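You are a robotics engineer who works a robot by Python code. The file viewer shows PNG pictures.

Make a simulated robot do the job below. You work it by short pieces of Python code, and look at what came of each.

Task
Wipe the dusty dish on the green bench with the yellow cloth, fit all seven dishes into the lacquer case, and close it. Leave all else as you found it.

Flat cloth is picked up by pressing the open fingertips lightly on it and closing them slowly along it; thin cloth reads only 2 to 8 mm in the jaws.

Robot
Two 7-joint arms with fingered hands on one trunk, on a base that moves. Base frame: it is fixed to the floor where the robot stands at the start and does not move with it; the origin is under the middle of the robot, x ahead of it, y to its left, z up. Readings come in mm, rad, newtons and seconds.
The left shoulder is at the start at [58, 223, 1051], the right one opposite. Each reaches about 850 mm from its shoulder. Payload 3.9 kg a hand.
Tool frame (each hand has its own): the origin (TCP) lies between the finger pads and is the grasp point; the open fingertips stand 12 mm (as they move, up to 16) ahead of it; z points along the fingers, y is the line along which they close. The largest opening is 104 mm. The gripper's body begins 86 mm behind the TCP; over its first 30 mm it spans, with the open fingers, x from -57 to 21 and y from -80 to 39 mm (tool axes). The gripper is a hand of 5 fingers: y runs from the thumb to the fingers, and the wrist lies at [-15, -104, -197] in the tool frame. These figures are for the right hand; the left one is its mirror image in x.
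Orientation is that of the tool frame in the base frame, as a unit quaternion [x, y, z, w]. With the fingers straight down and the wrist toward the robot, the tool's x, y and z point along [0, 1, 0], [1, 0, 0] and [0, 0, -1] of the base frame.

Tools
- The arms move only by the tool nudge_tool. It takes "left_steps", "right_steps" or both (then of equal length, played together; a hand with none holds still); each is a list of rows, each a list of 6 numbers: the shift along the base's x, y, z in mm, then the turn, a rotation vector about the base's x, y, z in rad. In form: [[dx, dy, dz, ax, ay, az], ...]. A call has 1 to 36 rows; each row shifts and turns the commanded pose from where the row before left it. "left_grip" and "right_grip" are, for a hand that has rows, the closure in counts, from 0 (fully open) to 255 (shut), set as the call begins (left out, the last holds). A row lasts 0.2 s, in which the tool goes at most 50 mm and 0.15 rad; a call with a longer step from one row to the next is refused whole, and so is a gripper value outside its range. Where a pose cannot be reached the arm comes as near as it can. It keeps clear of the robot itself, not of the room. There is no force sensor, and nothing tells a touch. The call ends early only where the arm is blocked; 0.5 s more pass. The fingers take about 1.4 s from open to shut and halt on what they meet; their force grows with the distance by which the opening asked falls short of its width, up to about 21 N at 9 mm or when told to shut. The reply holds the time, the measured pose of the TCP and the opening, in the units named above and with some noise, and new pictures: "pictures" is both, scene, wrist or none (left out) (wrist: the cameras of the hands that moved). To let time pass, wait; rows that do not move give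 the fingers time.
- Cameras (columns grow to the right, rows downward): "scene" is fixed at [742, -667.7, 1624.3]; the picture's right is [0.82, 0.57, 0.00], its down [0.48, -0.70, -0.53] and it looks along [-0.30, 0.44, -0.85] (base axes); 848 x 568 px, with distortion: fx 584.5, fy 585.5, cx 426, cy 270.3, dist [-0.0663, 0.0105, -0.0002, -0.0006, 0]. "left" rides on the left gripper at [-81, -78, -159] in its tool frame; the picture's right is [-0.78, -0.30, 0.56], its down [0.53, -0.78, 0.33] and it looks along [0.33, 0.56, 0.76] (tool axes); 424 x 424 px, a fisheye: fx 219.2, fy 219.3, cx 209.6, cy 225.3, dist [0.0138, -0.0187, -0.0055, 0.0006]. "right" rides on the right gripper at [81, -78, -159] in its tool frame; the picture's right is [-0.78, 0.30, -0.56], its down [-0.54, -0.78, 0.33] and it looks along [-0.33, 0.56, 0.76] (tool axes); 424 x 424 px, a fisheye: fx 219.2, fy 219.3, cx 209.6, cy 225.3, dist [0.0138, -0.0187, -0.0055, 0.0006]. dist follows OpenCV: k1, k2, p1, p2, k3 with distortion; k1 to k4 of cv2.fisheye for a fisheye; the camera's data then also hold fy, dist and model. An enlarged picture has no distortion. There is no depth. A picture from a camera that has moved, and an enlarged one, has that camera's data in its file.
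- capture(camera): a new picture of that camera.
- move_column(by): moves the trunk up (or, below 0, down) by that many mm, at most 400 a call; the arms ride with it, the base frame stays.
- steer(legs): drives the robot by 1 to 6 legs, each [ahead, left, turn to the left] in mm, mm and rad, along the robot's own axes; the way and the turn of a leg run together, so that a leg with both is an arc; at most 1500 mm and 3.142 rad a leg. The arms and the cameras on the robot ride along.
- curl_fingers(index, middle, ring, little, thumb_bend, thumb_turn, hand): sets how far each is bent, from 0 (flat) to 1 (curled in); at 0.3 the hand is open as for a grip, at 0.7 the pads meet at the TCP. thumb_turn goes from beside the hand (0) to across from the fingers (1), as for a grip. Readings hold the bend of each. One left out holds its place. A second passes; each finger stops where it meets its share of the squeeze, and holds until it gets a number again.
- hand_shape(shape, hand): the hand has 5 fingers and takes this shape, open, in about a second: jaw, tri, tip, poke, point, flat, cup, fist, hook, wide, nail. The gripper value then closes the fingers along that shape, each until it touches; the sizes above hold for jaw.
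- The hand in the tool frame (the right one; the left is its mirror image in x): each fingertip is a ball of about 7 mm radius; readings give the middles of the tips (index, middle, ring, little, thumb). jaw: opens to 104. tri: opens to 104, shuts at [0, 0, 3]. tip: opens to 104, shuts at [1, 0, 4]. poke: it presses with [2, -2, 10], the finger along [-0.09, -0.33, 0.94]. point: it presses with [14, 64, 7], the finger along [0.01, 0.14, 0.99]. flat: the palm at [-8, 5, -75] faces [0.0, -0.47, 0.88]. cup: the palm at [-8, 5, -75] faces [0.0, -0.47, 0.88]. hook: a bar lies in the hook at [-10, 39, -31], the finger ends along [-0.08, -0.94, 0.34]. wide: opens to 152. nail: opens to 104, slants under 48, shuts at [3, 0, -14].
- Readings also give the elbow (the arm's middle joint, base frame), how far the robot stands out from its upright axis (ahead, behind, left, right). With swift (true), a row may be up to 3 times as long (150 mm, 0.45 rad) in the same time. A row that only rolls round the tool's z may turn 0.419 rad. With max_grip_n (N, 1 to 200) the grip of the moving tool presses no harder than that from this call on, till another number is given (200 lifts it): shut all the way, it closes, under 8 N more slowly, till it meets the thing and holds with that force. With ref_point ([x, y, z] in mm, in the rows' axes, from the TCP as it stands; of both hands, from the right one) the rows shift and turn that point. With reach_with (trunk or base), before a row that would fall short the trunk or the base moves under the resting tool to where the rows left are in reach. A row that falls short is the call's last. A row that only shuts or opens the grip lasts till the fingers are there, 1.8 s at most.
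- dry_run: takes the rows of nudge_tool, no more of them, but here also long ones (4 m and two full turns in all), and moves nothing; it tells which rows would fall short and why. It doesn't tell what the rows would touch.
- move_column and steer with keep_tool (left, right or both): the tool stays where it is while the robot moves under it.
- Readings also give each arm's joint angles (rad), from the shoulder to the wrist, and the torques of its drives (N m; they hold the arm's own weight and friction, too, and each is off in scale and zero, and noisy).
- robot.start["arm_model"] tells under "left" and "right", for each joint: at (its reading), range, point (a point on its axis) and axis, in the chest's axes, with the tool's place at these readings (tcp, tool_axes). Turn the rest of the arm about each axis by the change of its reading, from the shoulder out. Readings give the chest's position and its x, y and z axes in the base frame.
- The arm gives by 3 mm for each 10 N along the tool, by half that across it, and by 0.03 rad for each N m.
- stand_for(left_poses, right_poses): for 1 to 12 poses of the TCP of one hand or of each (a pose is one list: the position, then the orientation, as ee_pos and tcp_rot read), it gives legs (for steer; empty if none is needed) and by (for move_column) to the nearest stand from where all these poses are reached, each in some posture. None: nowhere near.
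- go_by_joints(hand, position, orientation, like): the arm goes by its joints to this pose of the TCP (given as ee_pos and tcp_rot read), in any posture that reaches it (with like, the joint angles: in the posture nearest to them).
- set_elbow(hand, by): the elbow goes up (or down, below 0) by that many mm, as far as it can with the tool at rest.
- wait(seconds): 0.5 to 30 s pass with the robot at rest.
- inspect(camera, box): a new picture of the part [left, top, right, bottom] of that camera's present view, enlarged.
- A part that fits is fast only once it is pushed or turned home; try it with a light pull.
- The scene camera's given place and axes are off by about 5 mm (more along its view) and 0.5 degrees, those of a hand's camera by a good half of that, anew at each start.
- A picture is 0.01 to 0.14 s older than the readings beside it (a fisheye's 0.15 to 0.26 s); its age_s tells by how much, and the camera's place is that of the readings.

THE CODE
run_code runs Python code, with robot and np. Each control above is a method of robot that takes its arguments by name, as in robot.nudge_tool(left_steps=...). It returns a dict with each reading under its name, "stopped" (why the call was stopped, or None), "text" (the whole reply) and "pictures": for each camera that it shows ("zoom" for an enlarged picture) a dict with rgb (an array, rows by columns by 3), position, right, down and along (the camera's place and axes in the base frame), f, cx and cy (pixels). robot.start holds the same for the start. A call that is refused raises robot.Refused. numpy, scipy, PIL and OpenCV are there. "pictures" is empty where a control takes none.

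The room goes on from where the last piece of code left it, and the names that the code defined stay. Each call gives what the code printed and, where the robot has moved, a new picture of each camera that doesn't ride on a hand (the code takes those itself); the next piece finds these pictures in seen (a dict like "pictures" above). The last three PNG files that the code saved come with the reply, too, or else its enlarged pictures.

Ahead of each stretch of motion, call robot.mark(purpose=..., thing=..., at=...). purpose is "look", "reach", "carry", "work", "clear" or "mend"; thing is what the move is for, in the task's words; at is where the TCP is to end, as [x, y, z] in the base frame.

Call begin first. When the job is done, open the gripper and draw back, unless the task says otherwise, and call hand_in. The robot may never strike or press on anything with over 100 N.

Request:
begin()

```text
The code runs in /workdir/runs/start0.
time_s: 0.0
left_ee_pos: [501.3, -44.1, 988.3]
left_tcp_rot: [0.707, 0.707, 0.0, -0.001]
left_grip_width: 103.7
left_shape: jaw
left_bend: [0.3, 0.3, 0.3, 0.3, 0.3, 0.97]
left_fingertips: [[-6.3, 57.3, 3.1], [10.4, 58.8, 4.3], [27.2, 60.2, 0.3], [43.2, 57.1, -18.8], [-0.5, -58.9, 2.0]]
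left_joint angles: [1.667, 0.094, -1.054, 1.717, 0.852, -1.993, 1.269]
left_joint torques: [16.93, -0.94, 3.23, 1.1, -0.75, 0.21, 0.08]
left_elbow: [387.9, 235.0, 1038.0]
right_ee_pos: [324.0, -414.1, 1021.9]
right_tcp_rot: [0.707, 0.707, 0.0, 0.0]
right_grip_width: 103.9
right_shape: jaw
right_bend: [0.3, 0.3, 0.3, 0.3, 0.3, 0.97]
right_fingertips: [[5.4, 57.2, 3.2], [-11.0, 59.3, 4.6], [-28.1, 59.4, -0.3], [-42.8, 57.2, -19.0], [0.1, -59.1, 2.4]]
right_joint angles: [0.979, 2.29, -0.52, 2.248, 2.035, -0.948, 0.271]
right_joint torques: [0.84, 8.25, 5.12, -3.53, -0.2, 0.79, 0.05]
right_elbow: [-83.2, -475.7, 1206.3]
trunk travel left (down, up): [-175.0, 216.0]
robot x, y, heading: [-2.8, -0.2, 0.0]
stands out: [578.0, 424.0, 300.0, 552.0]
chest position: [18.8, -2.4, 1056.9]
chest axes: [[0.9859, 0.0003, -0.1672], [0.0, 1.0, 0.0019], [0.1672, -0.0019, 0.9859]]
at 0 s; pictures: scene
```

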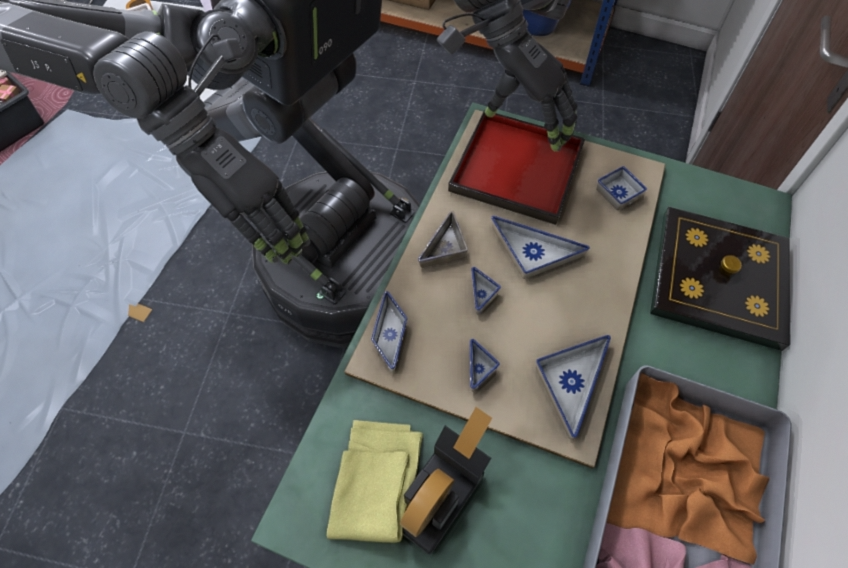

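```python
import numpy as np, cv2, json
from PIL import Image
print(robot.start.keys())
for k,v in robot.start.items():
    if k not in('pictures','text'): print(k, v)
p=robot.start['pictures']['scene']
print({k:v for k,v in p.items() if k!='rgb'})
def save(p,name):
    Image.fromarray(np.asarray(p['rgb']).astype(np.uint8)).save(name)
r=robot.inspect(camera='scene',box=[400,90,680,290]); Z1=r['pictures']['zoom']; save(Z1,'z1.png'); print({k:v for k,v in Z1.items() if k!='rgb'}, Z1['rgb'].shape)
r=robot.inspect(camera='scene',box=[340,190,640,450]); Z2=r['pictures']['zoom']; save(Z2,'z2.png')
r=robot.inspect(camera='scene',box=[300,390,540,568]); Z3=r['pictures']['zoom']; save(Z3,'z3.png')
```

```text
dict_keys(['stopped', 'text', 'time_s', 'left_ee_pos', 'left_tcp_rot', 'left_grip_width', 'left_shape', 'left_bend', 'left_fingertips', 'left_joint angles', 'left_joint torques', 'left_elbow', 'right_ee_pos', 'right_tcp_rot', 'right_grip_width', 'right_shape', 'right_bend', 'right_fingertips', 'right_joint angles', 'right_joint torques', 'right_elbow', 'trunk travel left (down, up)', 'robot x, y, heading', 'stands out', 'chest position', 'chest axes', 'pictures', 'arm_model'])
stopped None
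time_s 0.0
left_ee_pos [501.3, -44.1, 988.3]
left_tcp_rot [0.707, 0.707, 0.0, -0.001]
left_grip_width 103.7
left_shape jaw
left_bend [0.3, 0.3, 0.3, 0.3, 0.3, 0.97]
left_fingertips [[-6.3, 57.3, 3.1], [10.4, 58.8, 4.3], [27.2, 60.2, 0.3], [43.2, 57.1, -18.8], [-0.5, -58.9, 2.0]]
left_joint angles [1.667, 0.094, -1.054, 1.717, 0.852, -1.993, 1.269]
left_joint torques [16.93, -0.94, 3.23, 1.1, -0.75, 0.21, 0.08]
left_elbow [387.9, 235.0, 1038.0]
right_ee_pos [324.0, -414.1, 1021.9]
right_tcp_rot [0.707, 0.707, 0.0, 0.0]
right_grip_width 103.9
right_shape jaw
right_bend [0.3, 0.3, 0.3, 0.3, 0.3, 0.97]
right_fingertips [[5.4, 57.2, 3.2], [-11.0, 59.3, 4.6], [-28.1, 59.4, -0.3], [-42.8, 57.2, -19.0], [0.1, -59.1, 2.4]]
right_joint angles [0.979, 2.29, -0.52, 2.248, 2.035, -0.948, 0.271]
right_joint torques [0.84, 8.25, 5.12, -3.53, -0.2, 0.79, 0.05]
right_elbow [-83.2, -475.7, 1206.3]
trunk travel left (down, up) [-175.0, 216.0]
robot x, y, heading [-2.8, -0.2, 0.0]
stands out [578.0, 424.0, 300.0, 552.0]
chest position [18.8, -2.4, 1056.9]
chest axes [[0.9859, 0.0003, -0.1672], [0.0, 1.0, 0.0019], [0.1672, -0.0019, 0.9859]]
arm_model {'left': {'at': [1.66679, 0.09425, -1.054, 1.71705, 0.85172, -1.99352, 1.26798], 'range': [[-1.15192, 2.96706], [-0.40143, 2.56563], [-2.56563, 2.56563], [0.03491, 2.51327], [-2.86234, 2.86234], [-2.00713, 2.00713], [-3.00197, 3.00197]], 'point': [[39.3, 155.6, 0.2], [39.3, 225.1, 0.1], [136.7, 234.3, 9.5], [364.6, 238.6, 41.6], [373.5, 153.8, 91.6], [350.7, -24.9, 190.7], [390.6, -25.0, 152.9]], 'axis': [[-0.0003, -1.0, 0.0019], [-0.0966, 0.0019, 0.9953], [-0.9909, -0.094, -0.096], [0.1301, -0.4935, -0.8599], [0.1112, 0.8691, -0.482], [-0.6556, -0.3003, -0.6928], [-0.7268, 0.002, 0.6869]], 'slides': [False, False, False, False, False, False, False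], 'tcp': [486.6, -40.4, 13.7], 'tool_axes': [[0.0, 1.0, -0.003], [0.9859, 0.0005, 0.167], [0.167, -0.0029, -0.9859]]}, 'right': {'at': [0.97861, 2.28917, -0.51993, 2.24851, 2.0347, -0.94841, 0.2707], 'range': [[-1.15192, 2.96706], [-0.40143, 2.56563], [-2.56563, 2.56563], [0.03491, 2.51327], [-2.86234, 2.86234], [-2.00713, 2.00713], [-3.00197, 3.00197]], 'point': [[39.2, -151.5, 0.8], [39.1, -221.0, 1.0], [-14.6, -294.9, 37.2], [-124.0, -473.9, 131.9], [-29.6, -468.6, 160.4], [168.2, -424.0, 194.9], [208.1, -424.1, 157.2]], 'axis': [[-0.0003, -1.0, 0.0019], [-0.5576, -0.0014, -0.8301], [-0.5466, -0.7519, 0.3685], [-0.2652, 0.5728, 0.7756], [0.9615, 0.2173, 0.1682], [0.1832, -0.9631, 0.1971], [0.7269, -0.0022, -0.6867]], 'slides': [False, False, False, False, False, False, False], 'tcp': [304.1, -409.5, 17.9], 'tool_axes': [[0.0004, 1.0, -0.0028], [0.9859, 0.0001, 0.1673], [0.1673, -0.0028, -0.9859]]}}
{'position': array([ 742. , -667.7, 1624.3]), 'right': array([0.8246, 0.5658, 0.    ]), 'down': array([ 0.4797, -0.6991, -0.5303]), 'along': array([-0.3   ,  0.4372, -0.8478]), 'f': 584.5, 'cx': 426.0, 'cy': 270.3, 'fy': 585.5, 'dist': array([-0.0663,  0.0105, -0.0002, -0.0006,  0.    ]), 'model': 'radial', 'age_s': 0.118}
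{'position': array([ 742. , -667.7, 1624.3]), 'right': array([0.8246, 0.5658, 0.    ]), 'down': array([ 0.4797, -0.6991, -0.5303]), 'along': array([-0.3   ,  0.4372, -0.8478]), 'f': 1642.7, 'cx': 96.6, 'cy': 515.4, 'age_s': 0.118} (572, 848, 3)
at 0 s; pictures: z1.png, z2.png, z3.png
```

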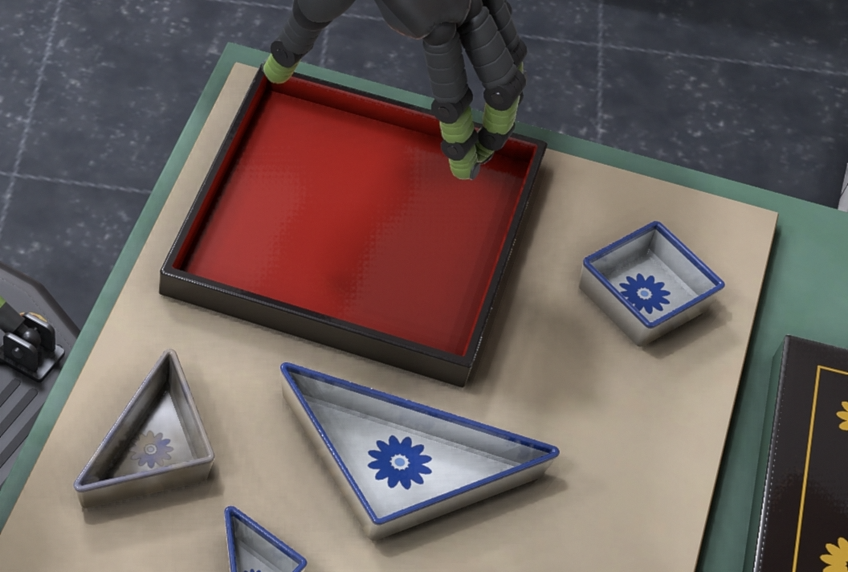

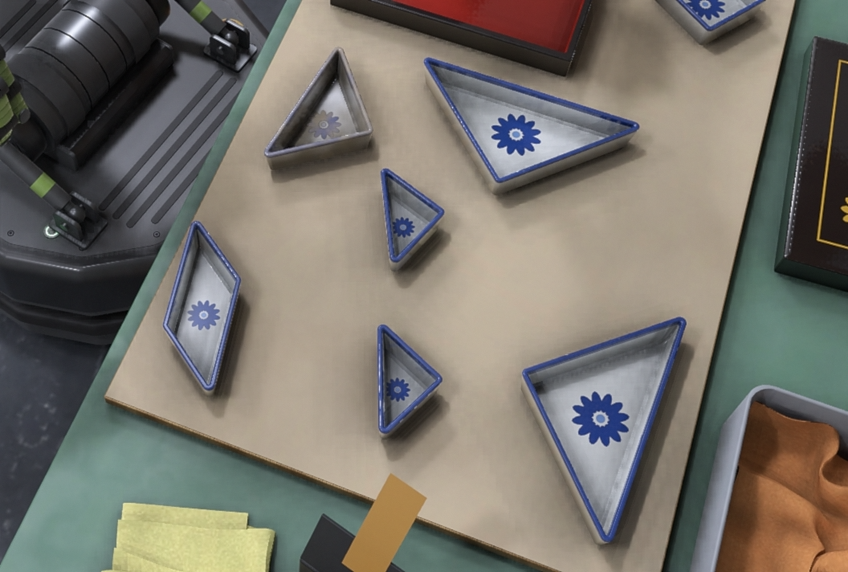

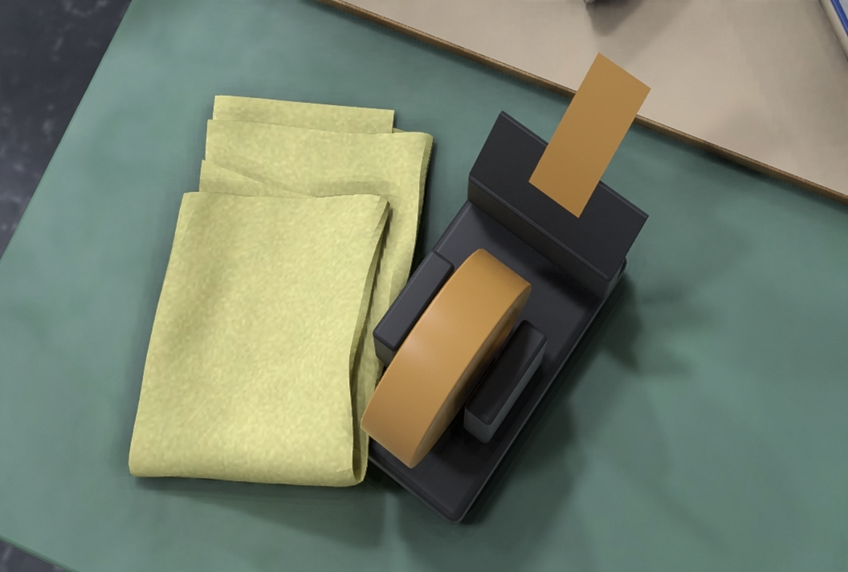

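```python
r=robot.capture(camera='left'); L0=r['pictures']['left']; 
r=robot.capture(camera='right'); R0=r['pictures']['right']
print({k:v for k,v in L0.items() if k!='rgb'}); print({k:v for k,v in R0.items() if k!='rgb'})
def save2(p,name,s=2):
    im=Image.fromarray(np.asarray(p['rgb']).astype(np.uint8)); im.resize((im.width*s,im.height*s),Image.LANCZOS).save(name)
save2(L0,'l0.png'); save2(R0,'r0.png')
r=robot.inspect(camera='scene',box=[630,190,830,360]); Z4=r['pictures']['zoom']; save(Z4,'z4.png')
```

```text
{'position': array([ 423. , -125.8, 1146.8]), 'right': array([-0.2959, -0.7757, -0.5574]), 'down': array([-0.7776,  0.5345, -0.3312]), 'along': array([ 0.5548,  0.3354, -0.7614]), 'f': 219.2, 'cx': 209.6, 'cy': 225.3, 'fy': 219.3, 'dist': array([ 0.0138, -0.0187, -0.0055,  0.0006]), 'model': 'fisheye', 'age_s': 0.193}
{'position': array([ 244. , -332.9, 1180.1]), 'right': array([ 0.2966, -0.7766,  0.5558]), 'down': array([-0.7762, -0.5351, -0.3336]), 'along': array([ 0.5565, -0.3325, -0.7615]), 'f': 219.2, 'cx': 209.6, 'cy': 225.3, 'fy': 219.3, 'dist': array([ 0.0138, -0.0187, -0.0055,  0.0006]), 'model': 'fisheye', 'age_s': 0.199}
at 0 s; pictures: l0.png, r0.png, z4.png
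```

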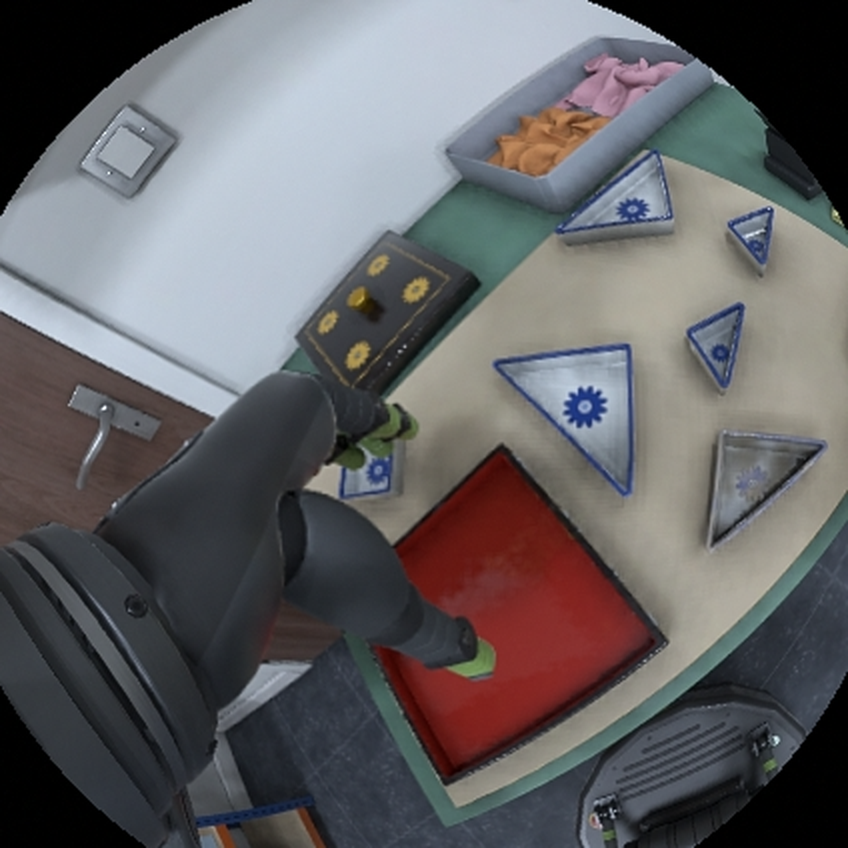

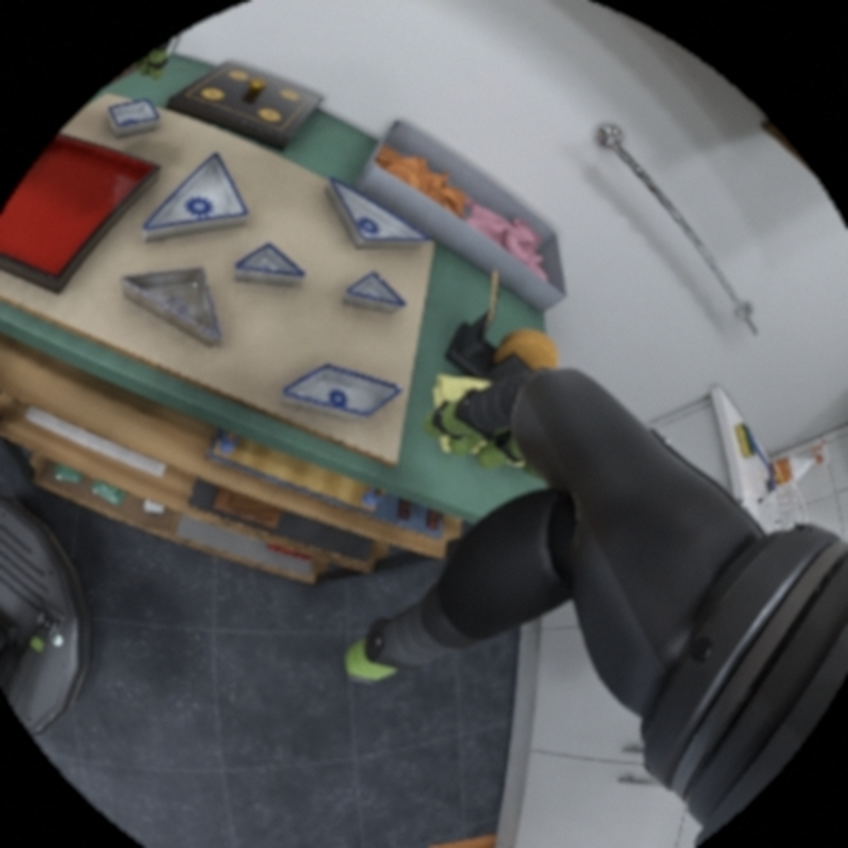

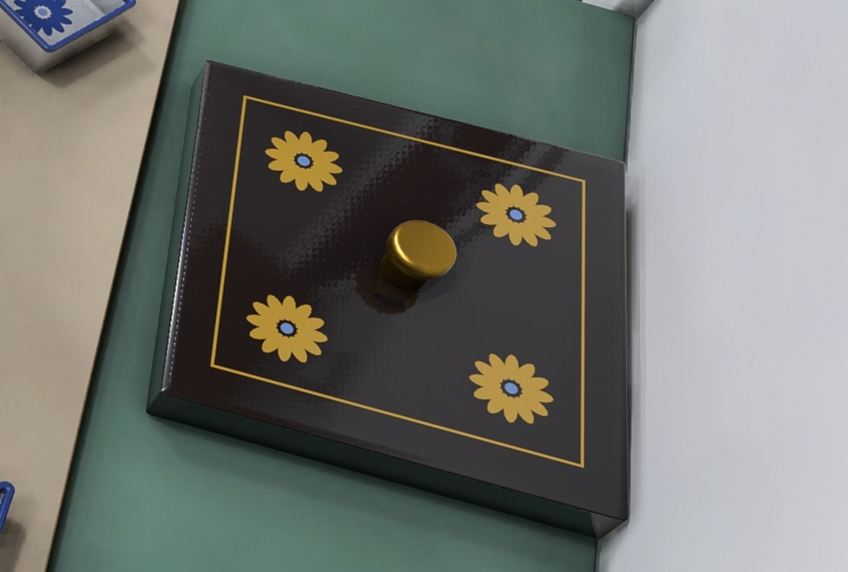

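```python
import pickle
from scipy.spatial.transform import Rotation as Rot
from scipy.optimize import least_squares
def camR(p): 
    M=np.array([p['right'],p['down'],p['along']],float)
    u,s,vt=np.linalg.svd(M); return u@vt
def proj(p,X):
    X=np.atleast_2d(np.asarray(X,float)); c=(X-p['position'])@camR(p).T
    f=p['f']; fy=p.get('fy',f); m=p.get('model'); d=p.get('dist')
    if m=='fisheye':
        r=np.hypot(c[:,0],c[:,1]); th=np.arctan2(r,c[:,2]); td=th*(1+d[0]*th**2+d[1]*th**4+d[2]*th**6+d[3]*th**8)
        x=c[:,0]/np.maximum(r,1e-9)*td; y=c[:,1]/np.maximum(r,1e-9)*td
    else:
        x=c[:,0]/c[:,2]; y=c[:,1]/c[:,2]
        if m=='radial':
            r2=x*x+y*y; k=1+d[0]*r2+d[1]*r2**2+d[4]*r2**3
            x,y=x*k+2*d[2]*x*y+d[3]*(r2+2*x*x), y*k+d[2]*(r2+2*y*y)+2*d[3]*x*y
    return np.stack([f*x+p['cx'],fy*y+p['cy']],1)
def ray(p,uv):
    uv=np.atleast_2d(np.asarray(uv,float)); f=p['f']; fy=p.get('fy',f); m=p.get('model'); d=p.get('dist')
    x=(uv[:,0]-p['cx'])/f; y=(uv[:,1]-p['cy'])/fy
    if m=='fisheye':
        td=np.hypot(x,y); th=td.copy()
        for i in range(20): th=td/(1+d[0]*th**2+d[1]*th**4+d[2]*th**6+d[3]*th**8)
        c=np.stack([x/np.maximum(td,1e-9)*np.sin(th),y/np.maximum(td,1e-9)*np.sin(th),np.cos(th)],1)
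    else:
        if m=='radial':
            x0,y0=x.copy(),y.copy()
            for i in range(20):
                r2=x*x+y*y; k=1+d[0]*r2+d[1]*r2**2+d[4]*r2**3
                x,y=(x0-2*d[2]*x*y-d[3]*(r2+2*x*x))/k,(y0-d[2]*(r2+2*y*y)-2*d[3]*x*y)/k
        c=np.stack([x,y,np.ones_like(x)],1)
    v=c@camR(p); return v/np.linalg.norm(v,axis=1,keepdims=True)
def onz(p,uv,z):
    v=ray(p,uv); t=(z-p['position'][2])/v[:,2]; return p['position']+v*t[:,None]
def tri(obs):
    A=np.zeros((3,3)); b=np.zeros(3)
    for p,uv in obs:
        v=ray(p,uv)[0]; M=np.eye(3)-np.outer(v,v); A+=M; b+=M@p['position']
    X=np.linalg.solve(A,b)
    return X,[np.round(np.linalg.norm(np.cross(X-p['position'],ray(p,uv)[0])),1) for p,uv in obs]
np.set_printoptions(precision=1,suppress=True,linewidth=160)
S0=robot.start['pictures']['scene']
h=lambda u,v:((u+.5)/2-.5,(v+.5)/2-.5)
for n,a in dict(big1_left=[(Z1,(286,367)),(L0,h(627,493)),(R0,h(145,232))],big1_rt=[(Z1,(378,520)),(L0,h(630,346)),(R0,h(246,212))],big1_r=[(Z1,(555,452)),(L0,h(497,362)),(R0,h(216,156))],
   case1=[(Z1,(162,270)),(L0,h(668,643)),(R0,h(57,279))],case2=[(Z1,(473,364)),(L0,h(503,444)),(R0,h(160,168))],
   mat=[(Z2,(105,398)),(R0,h(397,463))], mat2=[(Z1,(235,63)),(L0,h(455,806))], bench=[(Z1,(226,43)),(L0,h(447,826))],
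   flower=[(Z1,(400,462)),(L0,h(586,407)),(R0,h(199,207))],knob=[(Z4,(422,248)),(L0,h(359,297)),(R0,h(257,84))]).items():
    print(n,*tri(a))
ZZ={}
for n,c in dict(med=(443,241),par=(391,332),s1=(485,291),s2=(482,365),sq=(622,187),b1=(540,247),b2=(574,386),case=(517,165)).items():
    w=72 if n not in('case','b2') else 90
    ZZ[n]=robot.inspect(camera='scene',box=[c[0]-w,c[1]-int(w*.67),c[0]+w,c[1]+int(w*.67)])['pictures']['zoom']
for n in ['case','par','med']: save(ZZ[n],n+'.png')
```

```text
big1_left [ 506.4 -128.   861.6] [np.float64(1.2), np.float64(1.8), np.float64(0.8)]
big1_rt [ 600.5 -188.9  864.3] [np.float64(2.3), np.float64(1.3), np.float64(3.0)]
big1_r [660.2 -94.8 863.2] [np.float64(0.6), np.float64(0.9), np.float64(1.3)]
case1 [ 408.1 -107.6  864.8] [np.float64(2.5), np.float64(1.9), np.float64(2.0)]
case2 [592.7 -65.2 861.3] [np.float64(1.1), np.float64(1.9), np.float64(1.6)]
mat [ 466.2 -467.4  836. ] [np.float64(2.9), np.float64(2.9)]
mat2 [349.4  71.1 861.7] [np.float64(2.8), np.float64(2.8)]
bench [331.9  87.9 857.3] [np.float64(2.5), np.float64(2.5)]
flower [ 588.6 -135.8  844.9] [np.float64(1.9), np.float64(0.4), np.float64(1.9)]
knob [860.7  -0.1 873. ] [np.float64(1.3), np.float64(2.8), np.float64(3.6)]
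at 0 s; pictures: case.png, par.png, med.png
```

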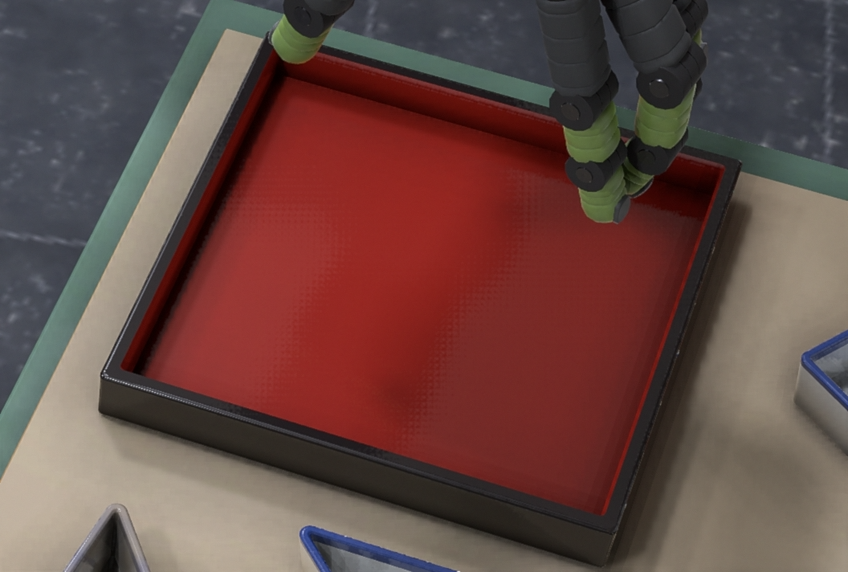

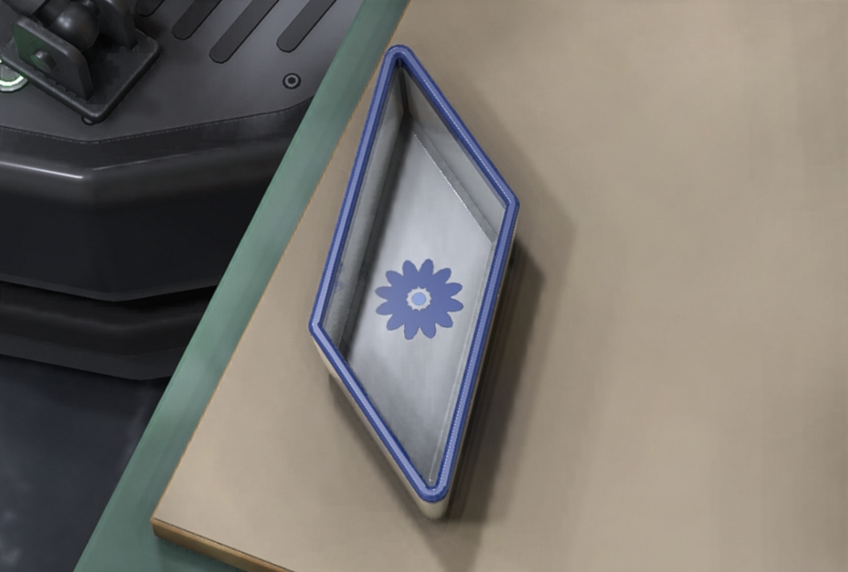

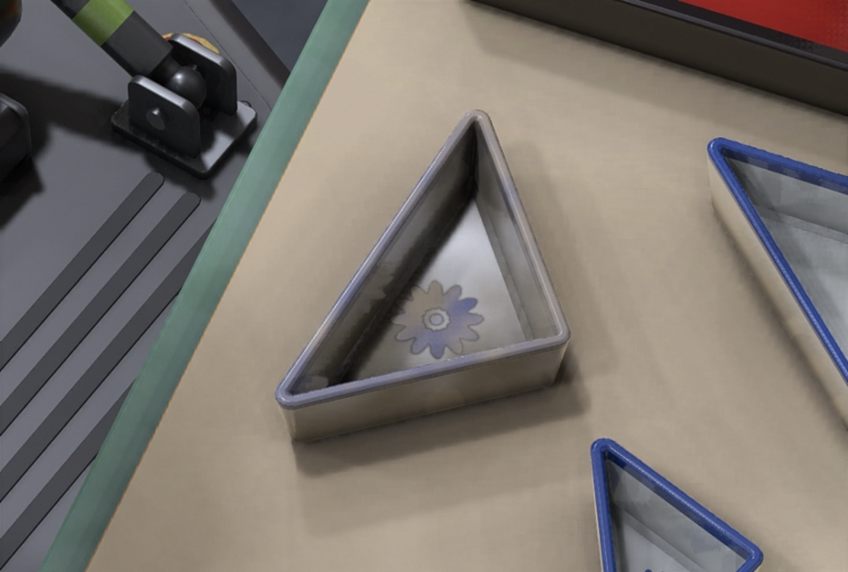

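```python
def mosaic(ims,name,cols=2):
    ims=[np.asarray(i).astype(np.uint8) for i in ims]
    H=max(i.shape[0] for i in ims); W=max(i.shape[1] for i in ims)
    rows=(len(ims)+cols-1)//cols
    M=np.zeros((rows*H,cols*W,3),np.uint8)
    for k,i in enumerate(ims): M[(k//cols)*H:(k//cols)*H+i.shape[0],(k%cols)*W:(k%cols)*W+i.shape[1]]=i
    Image.fromarray(M).save(name)
mosaic([ZZ[n]['rgb'] for n in ['s1','s2','sq','b1']],'m1.png')
ZL1=robot.inspect(camera='left',box=[235,140,424,290])['pictures']['zoom']; save(ZL1,'zl1.png')
ZL2=robot.inspect(camera='left',box=[170,210,350,400])['pictures']['zoom']; save(ZL2,'zl2.png')
print({k:v for k,v in ZL1.items() if k!='rgb'},ZL1['rgb'].shape)
```

```text
{'position': array([ 423. , -125.8, 1146.8]), 'right': array([-0.3, -0.8, -0.6]), 'down': array([-0.8,  0.5, -0.3]), 'along': array([ 0.6,  0.3, -0.8]), 'f': 268.4, 'cx': -31.5, 'cy': 237.1, 'age_s': 0.193} (424, 424, 3)
at 0 s; pictures: m1.png, zl1.png, zl2.png
```

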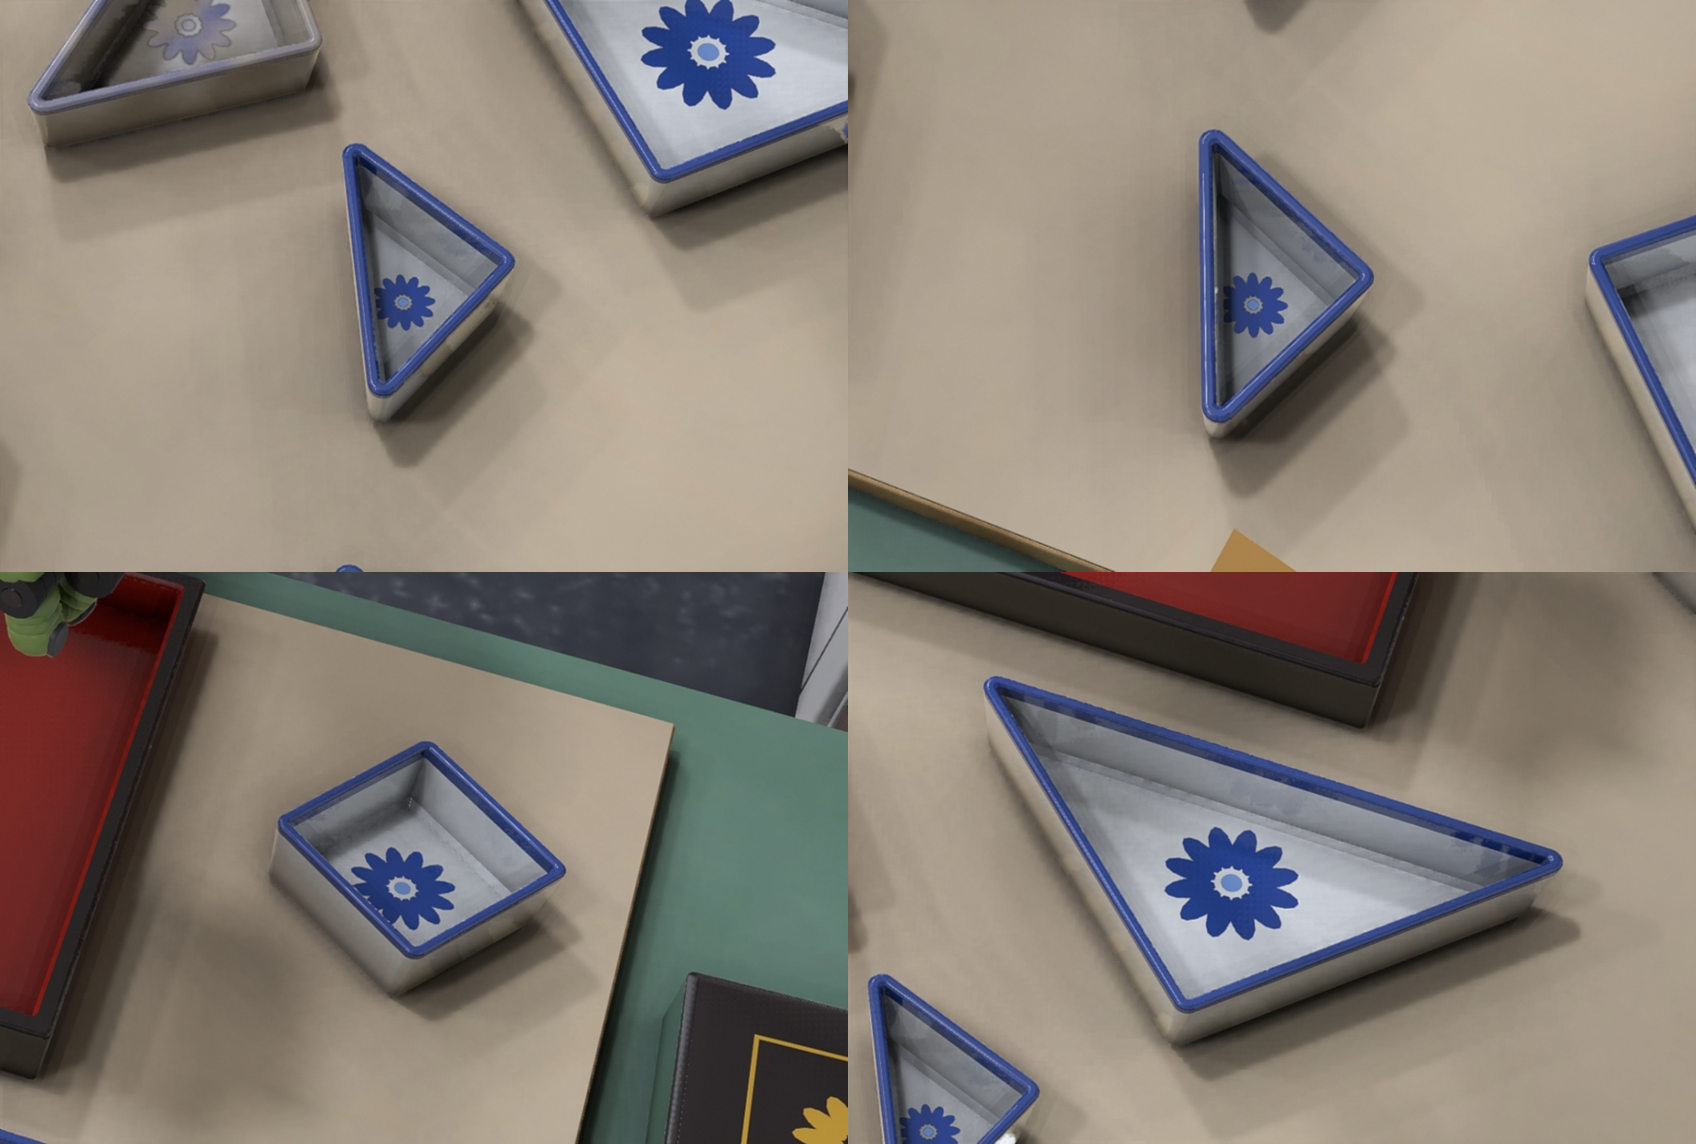

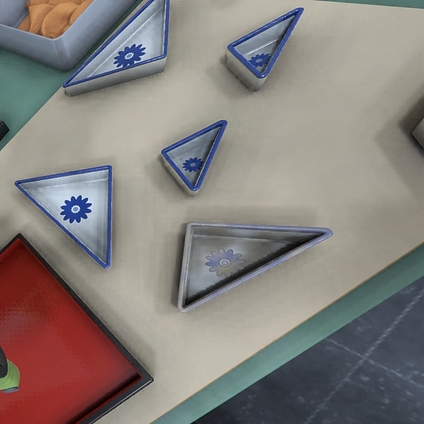

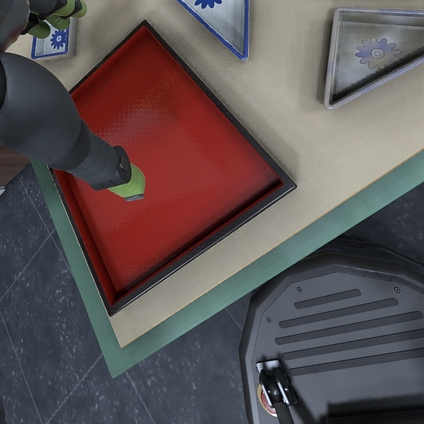

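```python
from PIL import ImageDraw
def ortho(p,z,x0,x1,y0,y1,s=2.0):
    # image: columns = -y (right), rows = -x (up is +x)
    W=int((y1-y0)*s); H=int((x1-x0)*s)
    yy=y1-(np.arange(W)+.5)/s; xx=x1-(np.arange(H)+.5)/s
    X,Y=np.meshgrid(xx,yy,indexing='ij')
    P=np.stack([X.ravel(),Y.ravel(),np.full(X.size,z)],1)
    uv=proj(p,P).astype(np.float32)
    back=((P-p['position'])@p['along'])<0 if p.get('model')!='fisheye' else np.zeros(len(P),bool)
    uv[back]=-100
    return cv2.remap(np.asarray(p['rgb']).astype(np.uint8),uv[:,0].reshape(H,W),uv[:,1].reshape(H,W),cv2.INTER_CUBIC)
def grid(im,x0,x1,y0,y1,s,step=50,polys=(),col=(255,255,0)):
    I=Image.fromarray(im); d=ImageDraw.Draw(I,'RGBA')
    if step:
      for x in range(int(np.ceil(x0/step))*step,int(x1)+1,step):
        r=(x1-x)*s; d.line([(0,r),(I.width,r)],fill=(0,255,255,70)); d.text((2,r),str(x),fill=(255,255,0))
      for y in range(int(np.ceil(y0/step))*step,int(y1)+1,step):
        c=(y1-y)*s; d.line([(c,0),(c,I.height)],fill=(0,255,255,70)); d.text((c+2,2),str(y),fill=(255,255,0))
    for P in polys:
        pts=[((y1-q[1])*s-.5,(x1-q[0])*s-.5) for q in P]; d.line(pts+[pts[0]],fill=col+(255,),width=1)
    return np.array(I)
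ZA=robot.inspect(camera='scene',box=[300,80,830,568])['pictures']['zoom']
B=(300,1050,-700,180)
Image.fromarray(grid(ortho(S0,863,*B,s=1.5),*B,1.5)).save('o1.png')
B=(330,830,-500,150)
mosaic([grid(ortho(L0,863,*B,s=1.3),*B,1.3),grid(ortho(R0,863,*B,s=1.3),*B,1.3)],'o2.png')
```

```text
at 0 s; pictures: o1.png, o2.png
```

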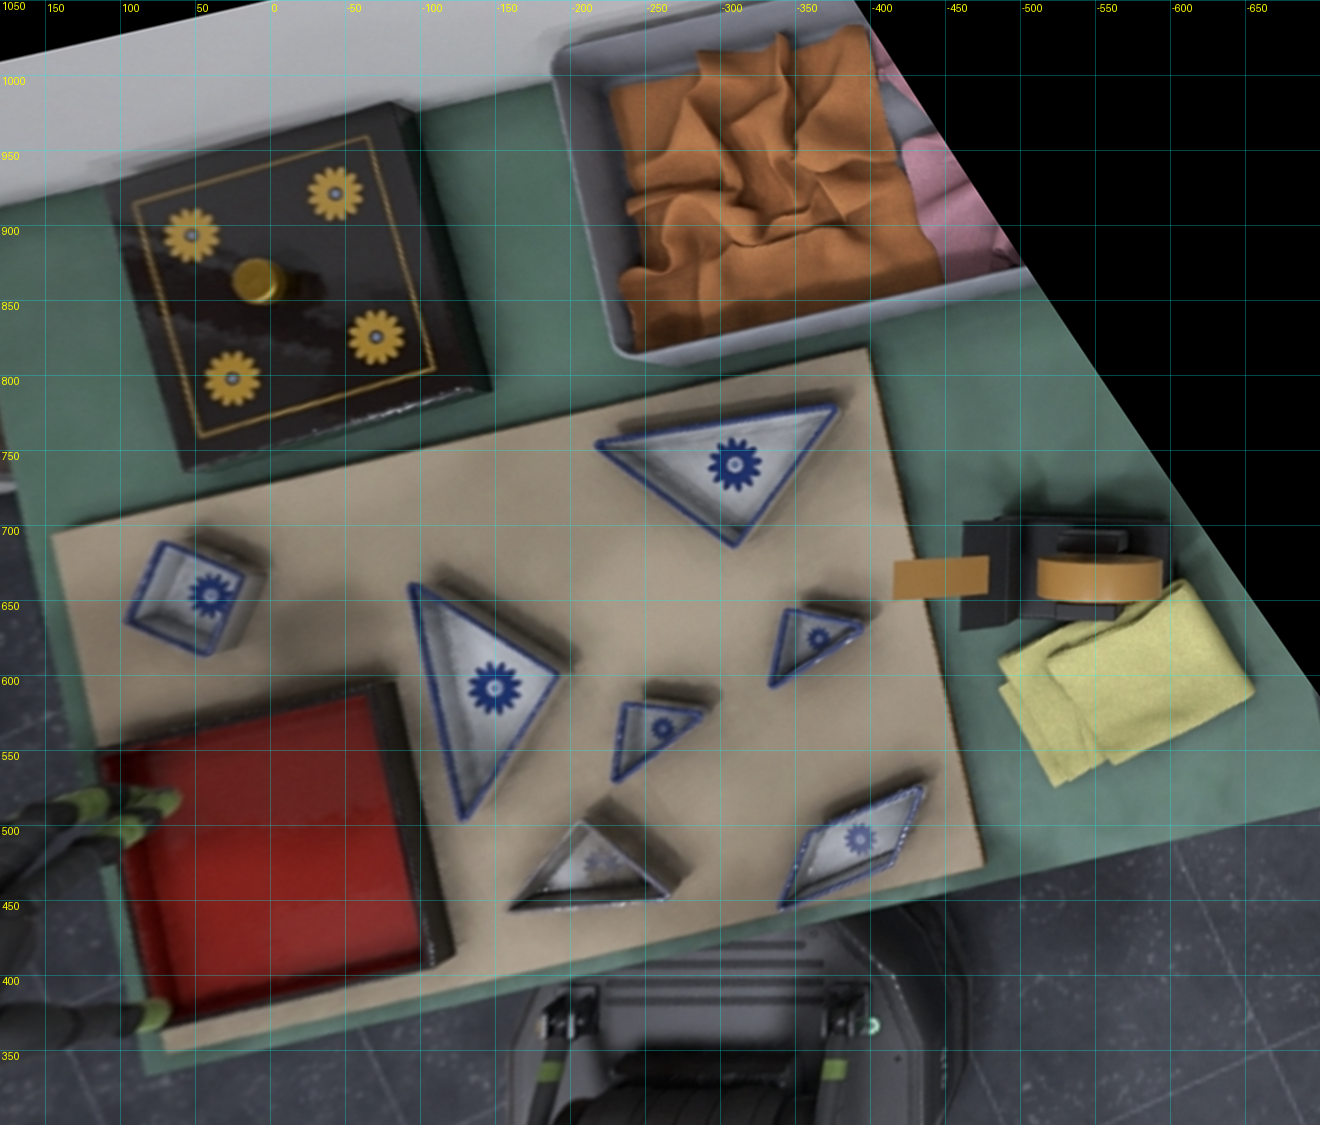

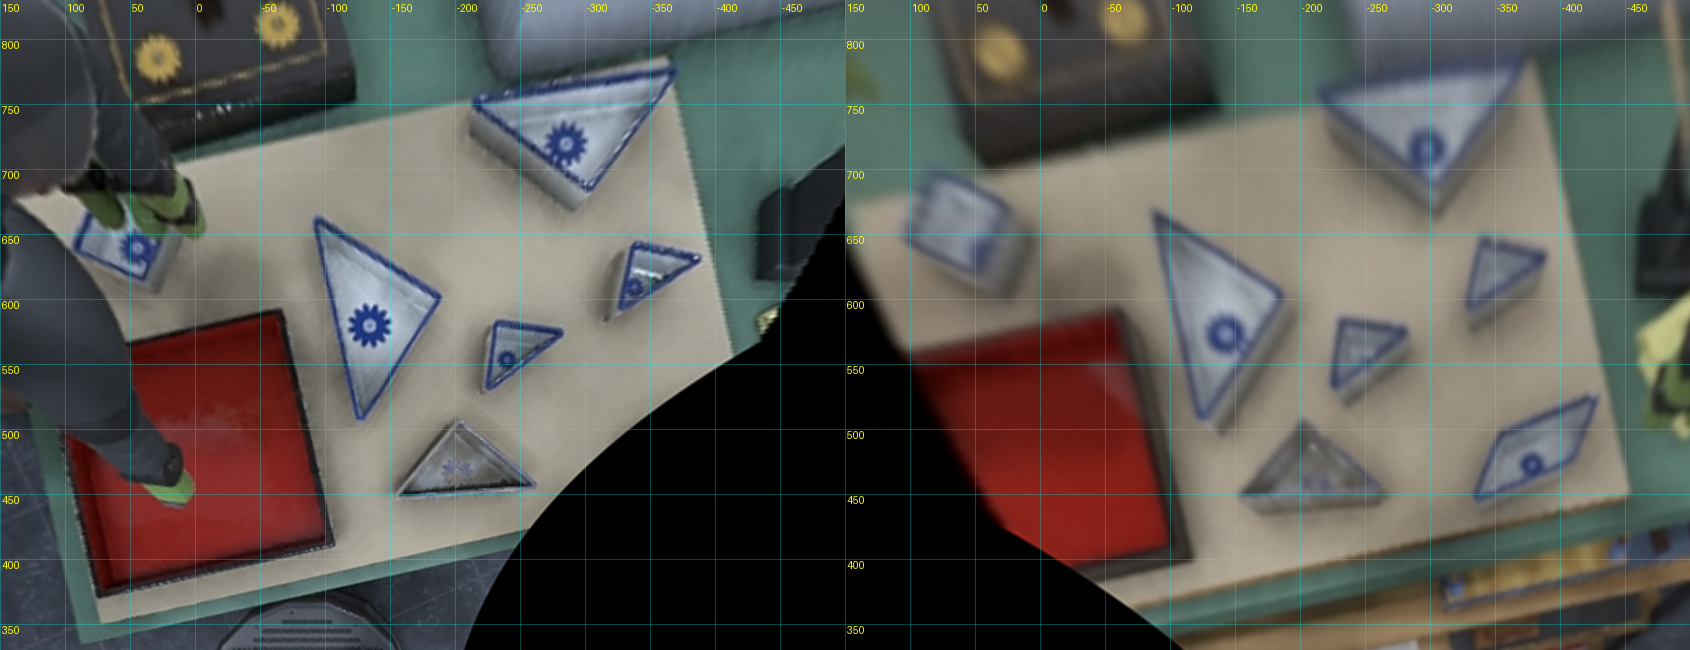

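```python
C0=dict(med=(470,-212),par=(485,-388),s1=(560,-255),s2=(620,-362),sq=(652,56),b1=(585,-140),b2=(740,-298),case=(480,0))
ims=[]
for n in ['med','par','s1','s2','sq']:
    c=C0[n]; B=(c[0]-70,c[0]+70,c[1]-70,c[1]+70)
    ims.append(grid(ortho(ZZ[n],863,*B,s=4),*B,4,step=20))
mosaic(ims,'o1.png',3)
ims=[]
for n in ['b1','b2']:
    c=C0[n]; B=(c[0]-100,c[0]+100,c[1]-100,c[1]+100)
    ims.append(grid(ortho(ZZ[n],863,*B,s=4),*B,4,step=20))
mosaic(ims,'o2.png',2)
B=(350,610,-130,130)
Image.fromarray(grid(ortho(ZZ['case'],863,*B,s=4),*B,4,step=20)).save('o3.png')
```

```text
at 0 s; pictures: o1.png, o2.png, o3.png
```

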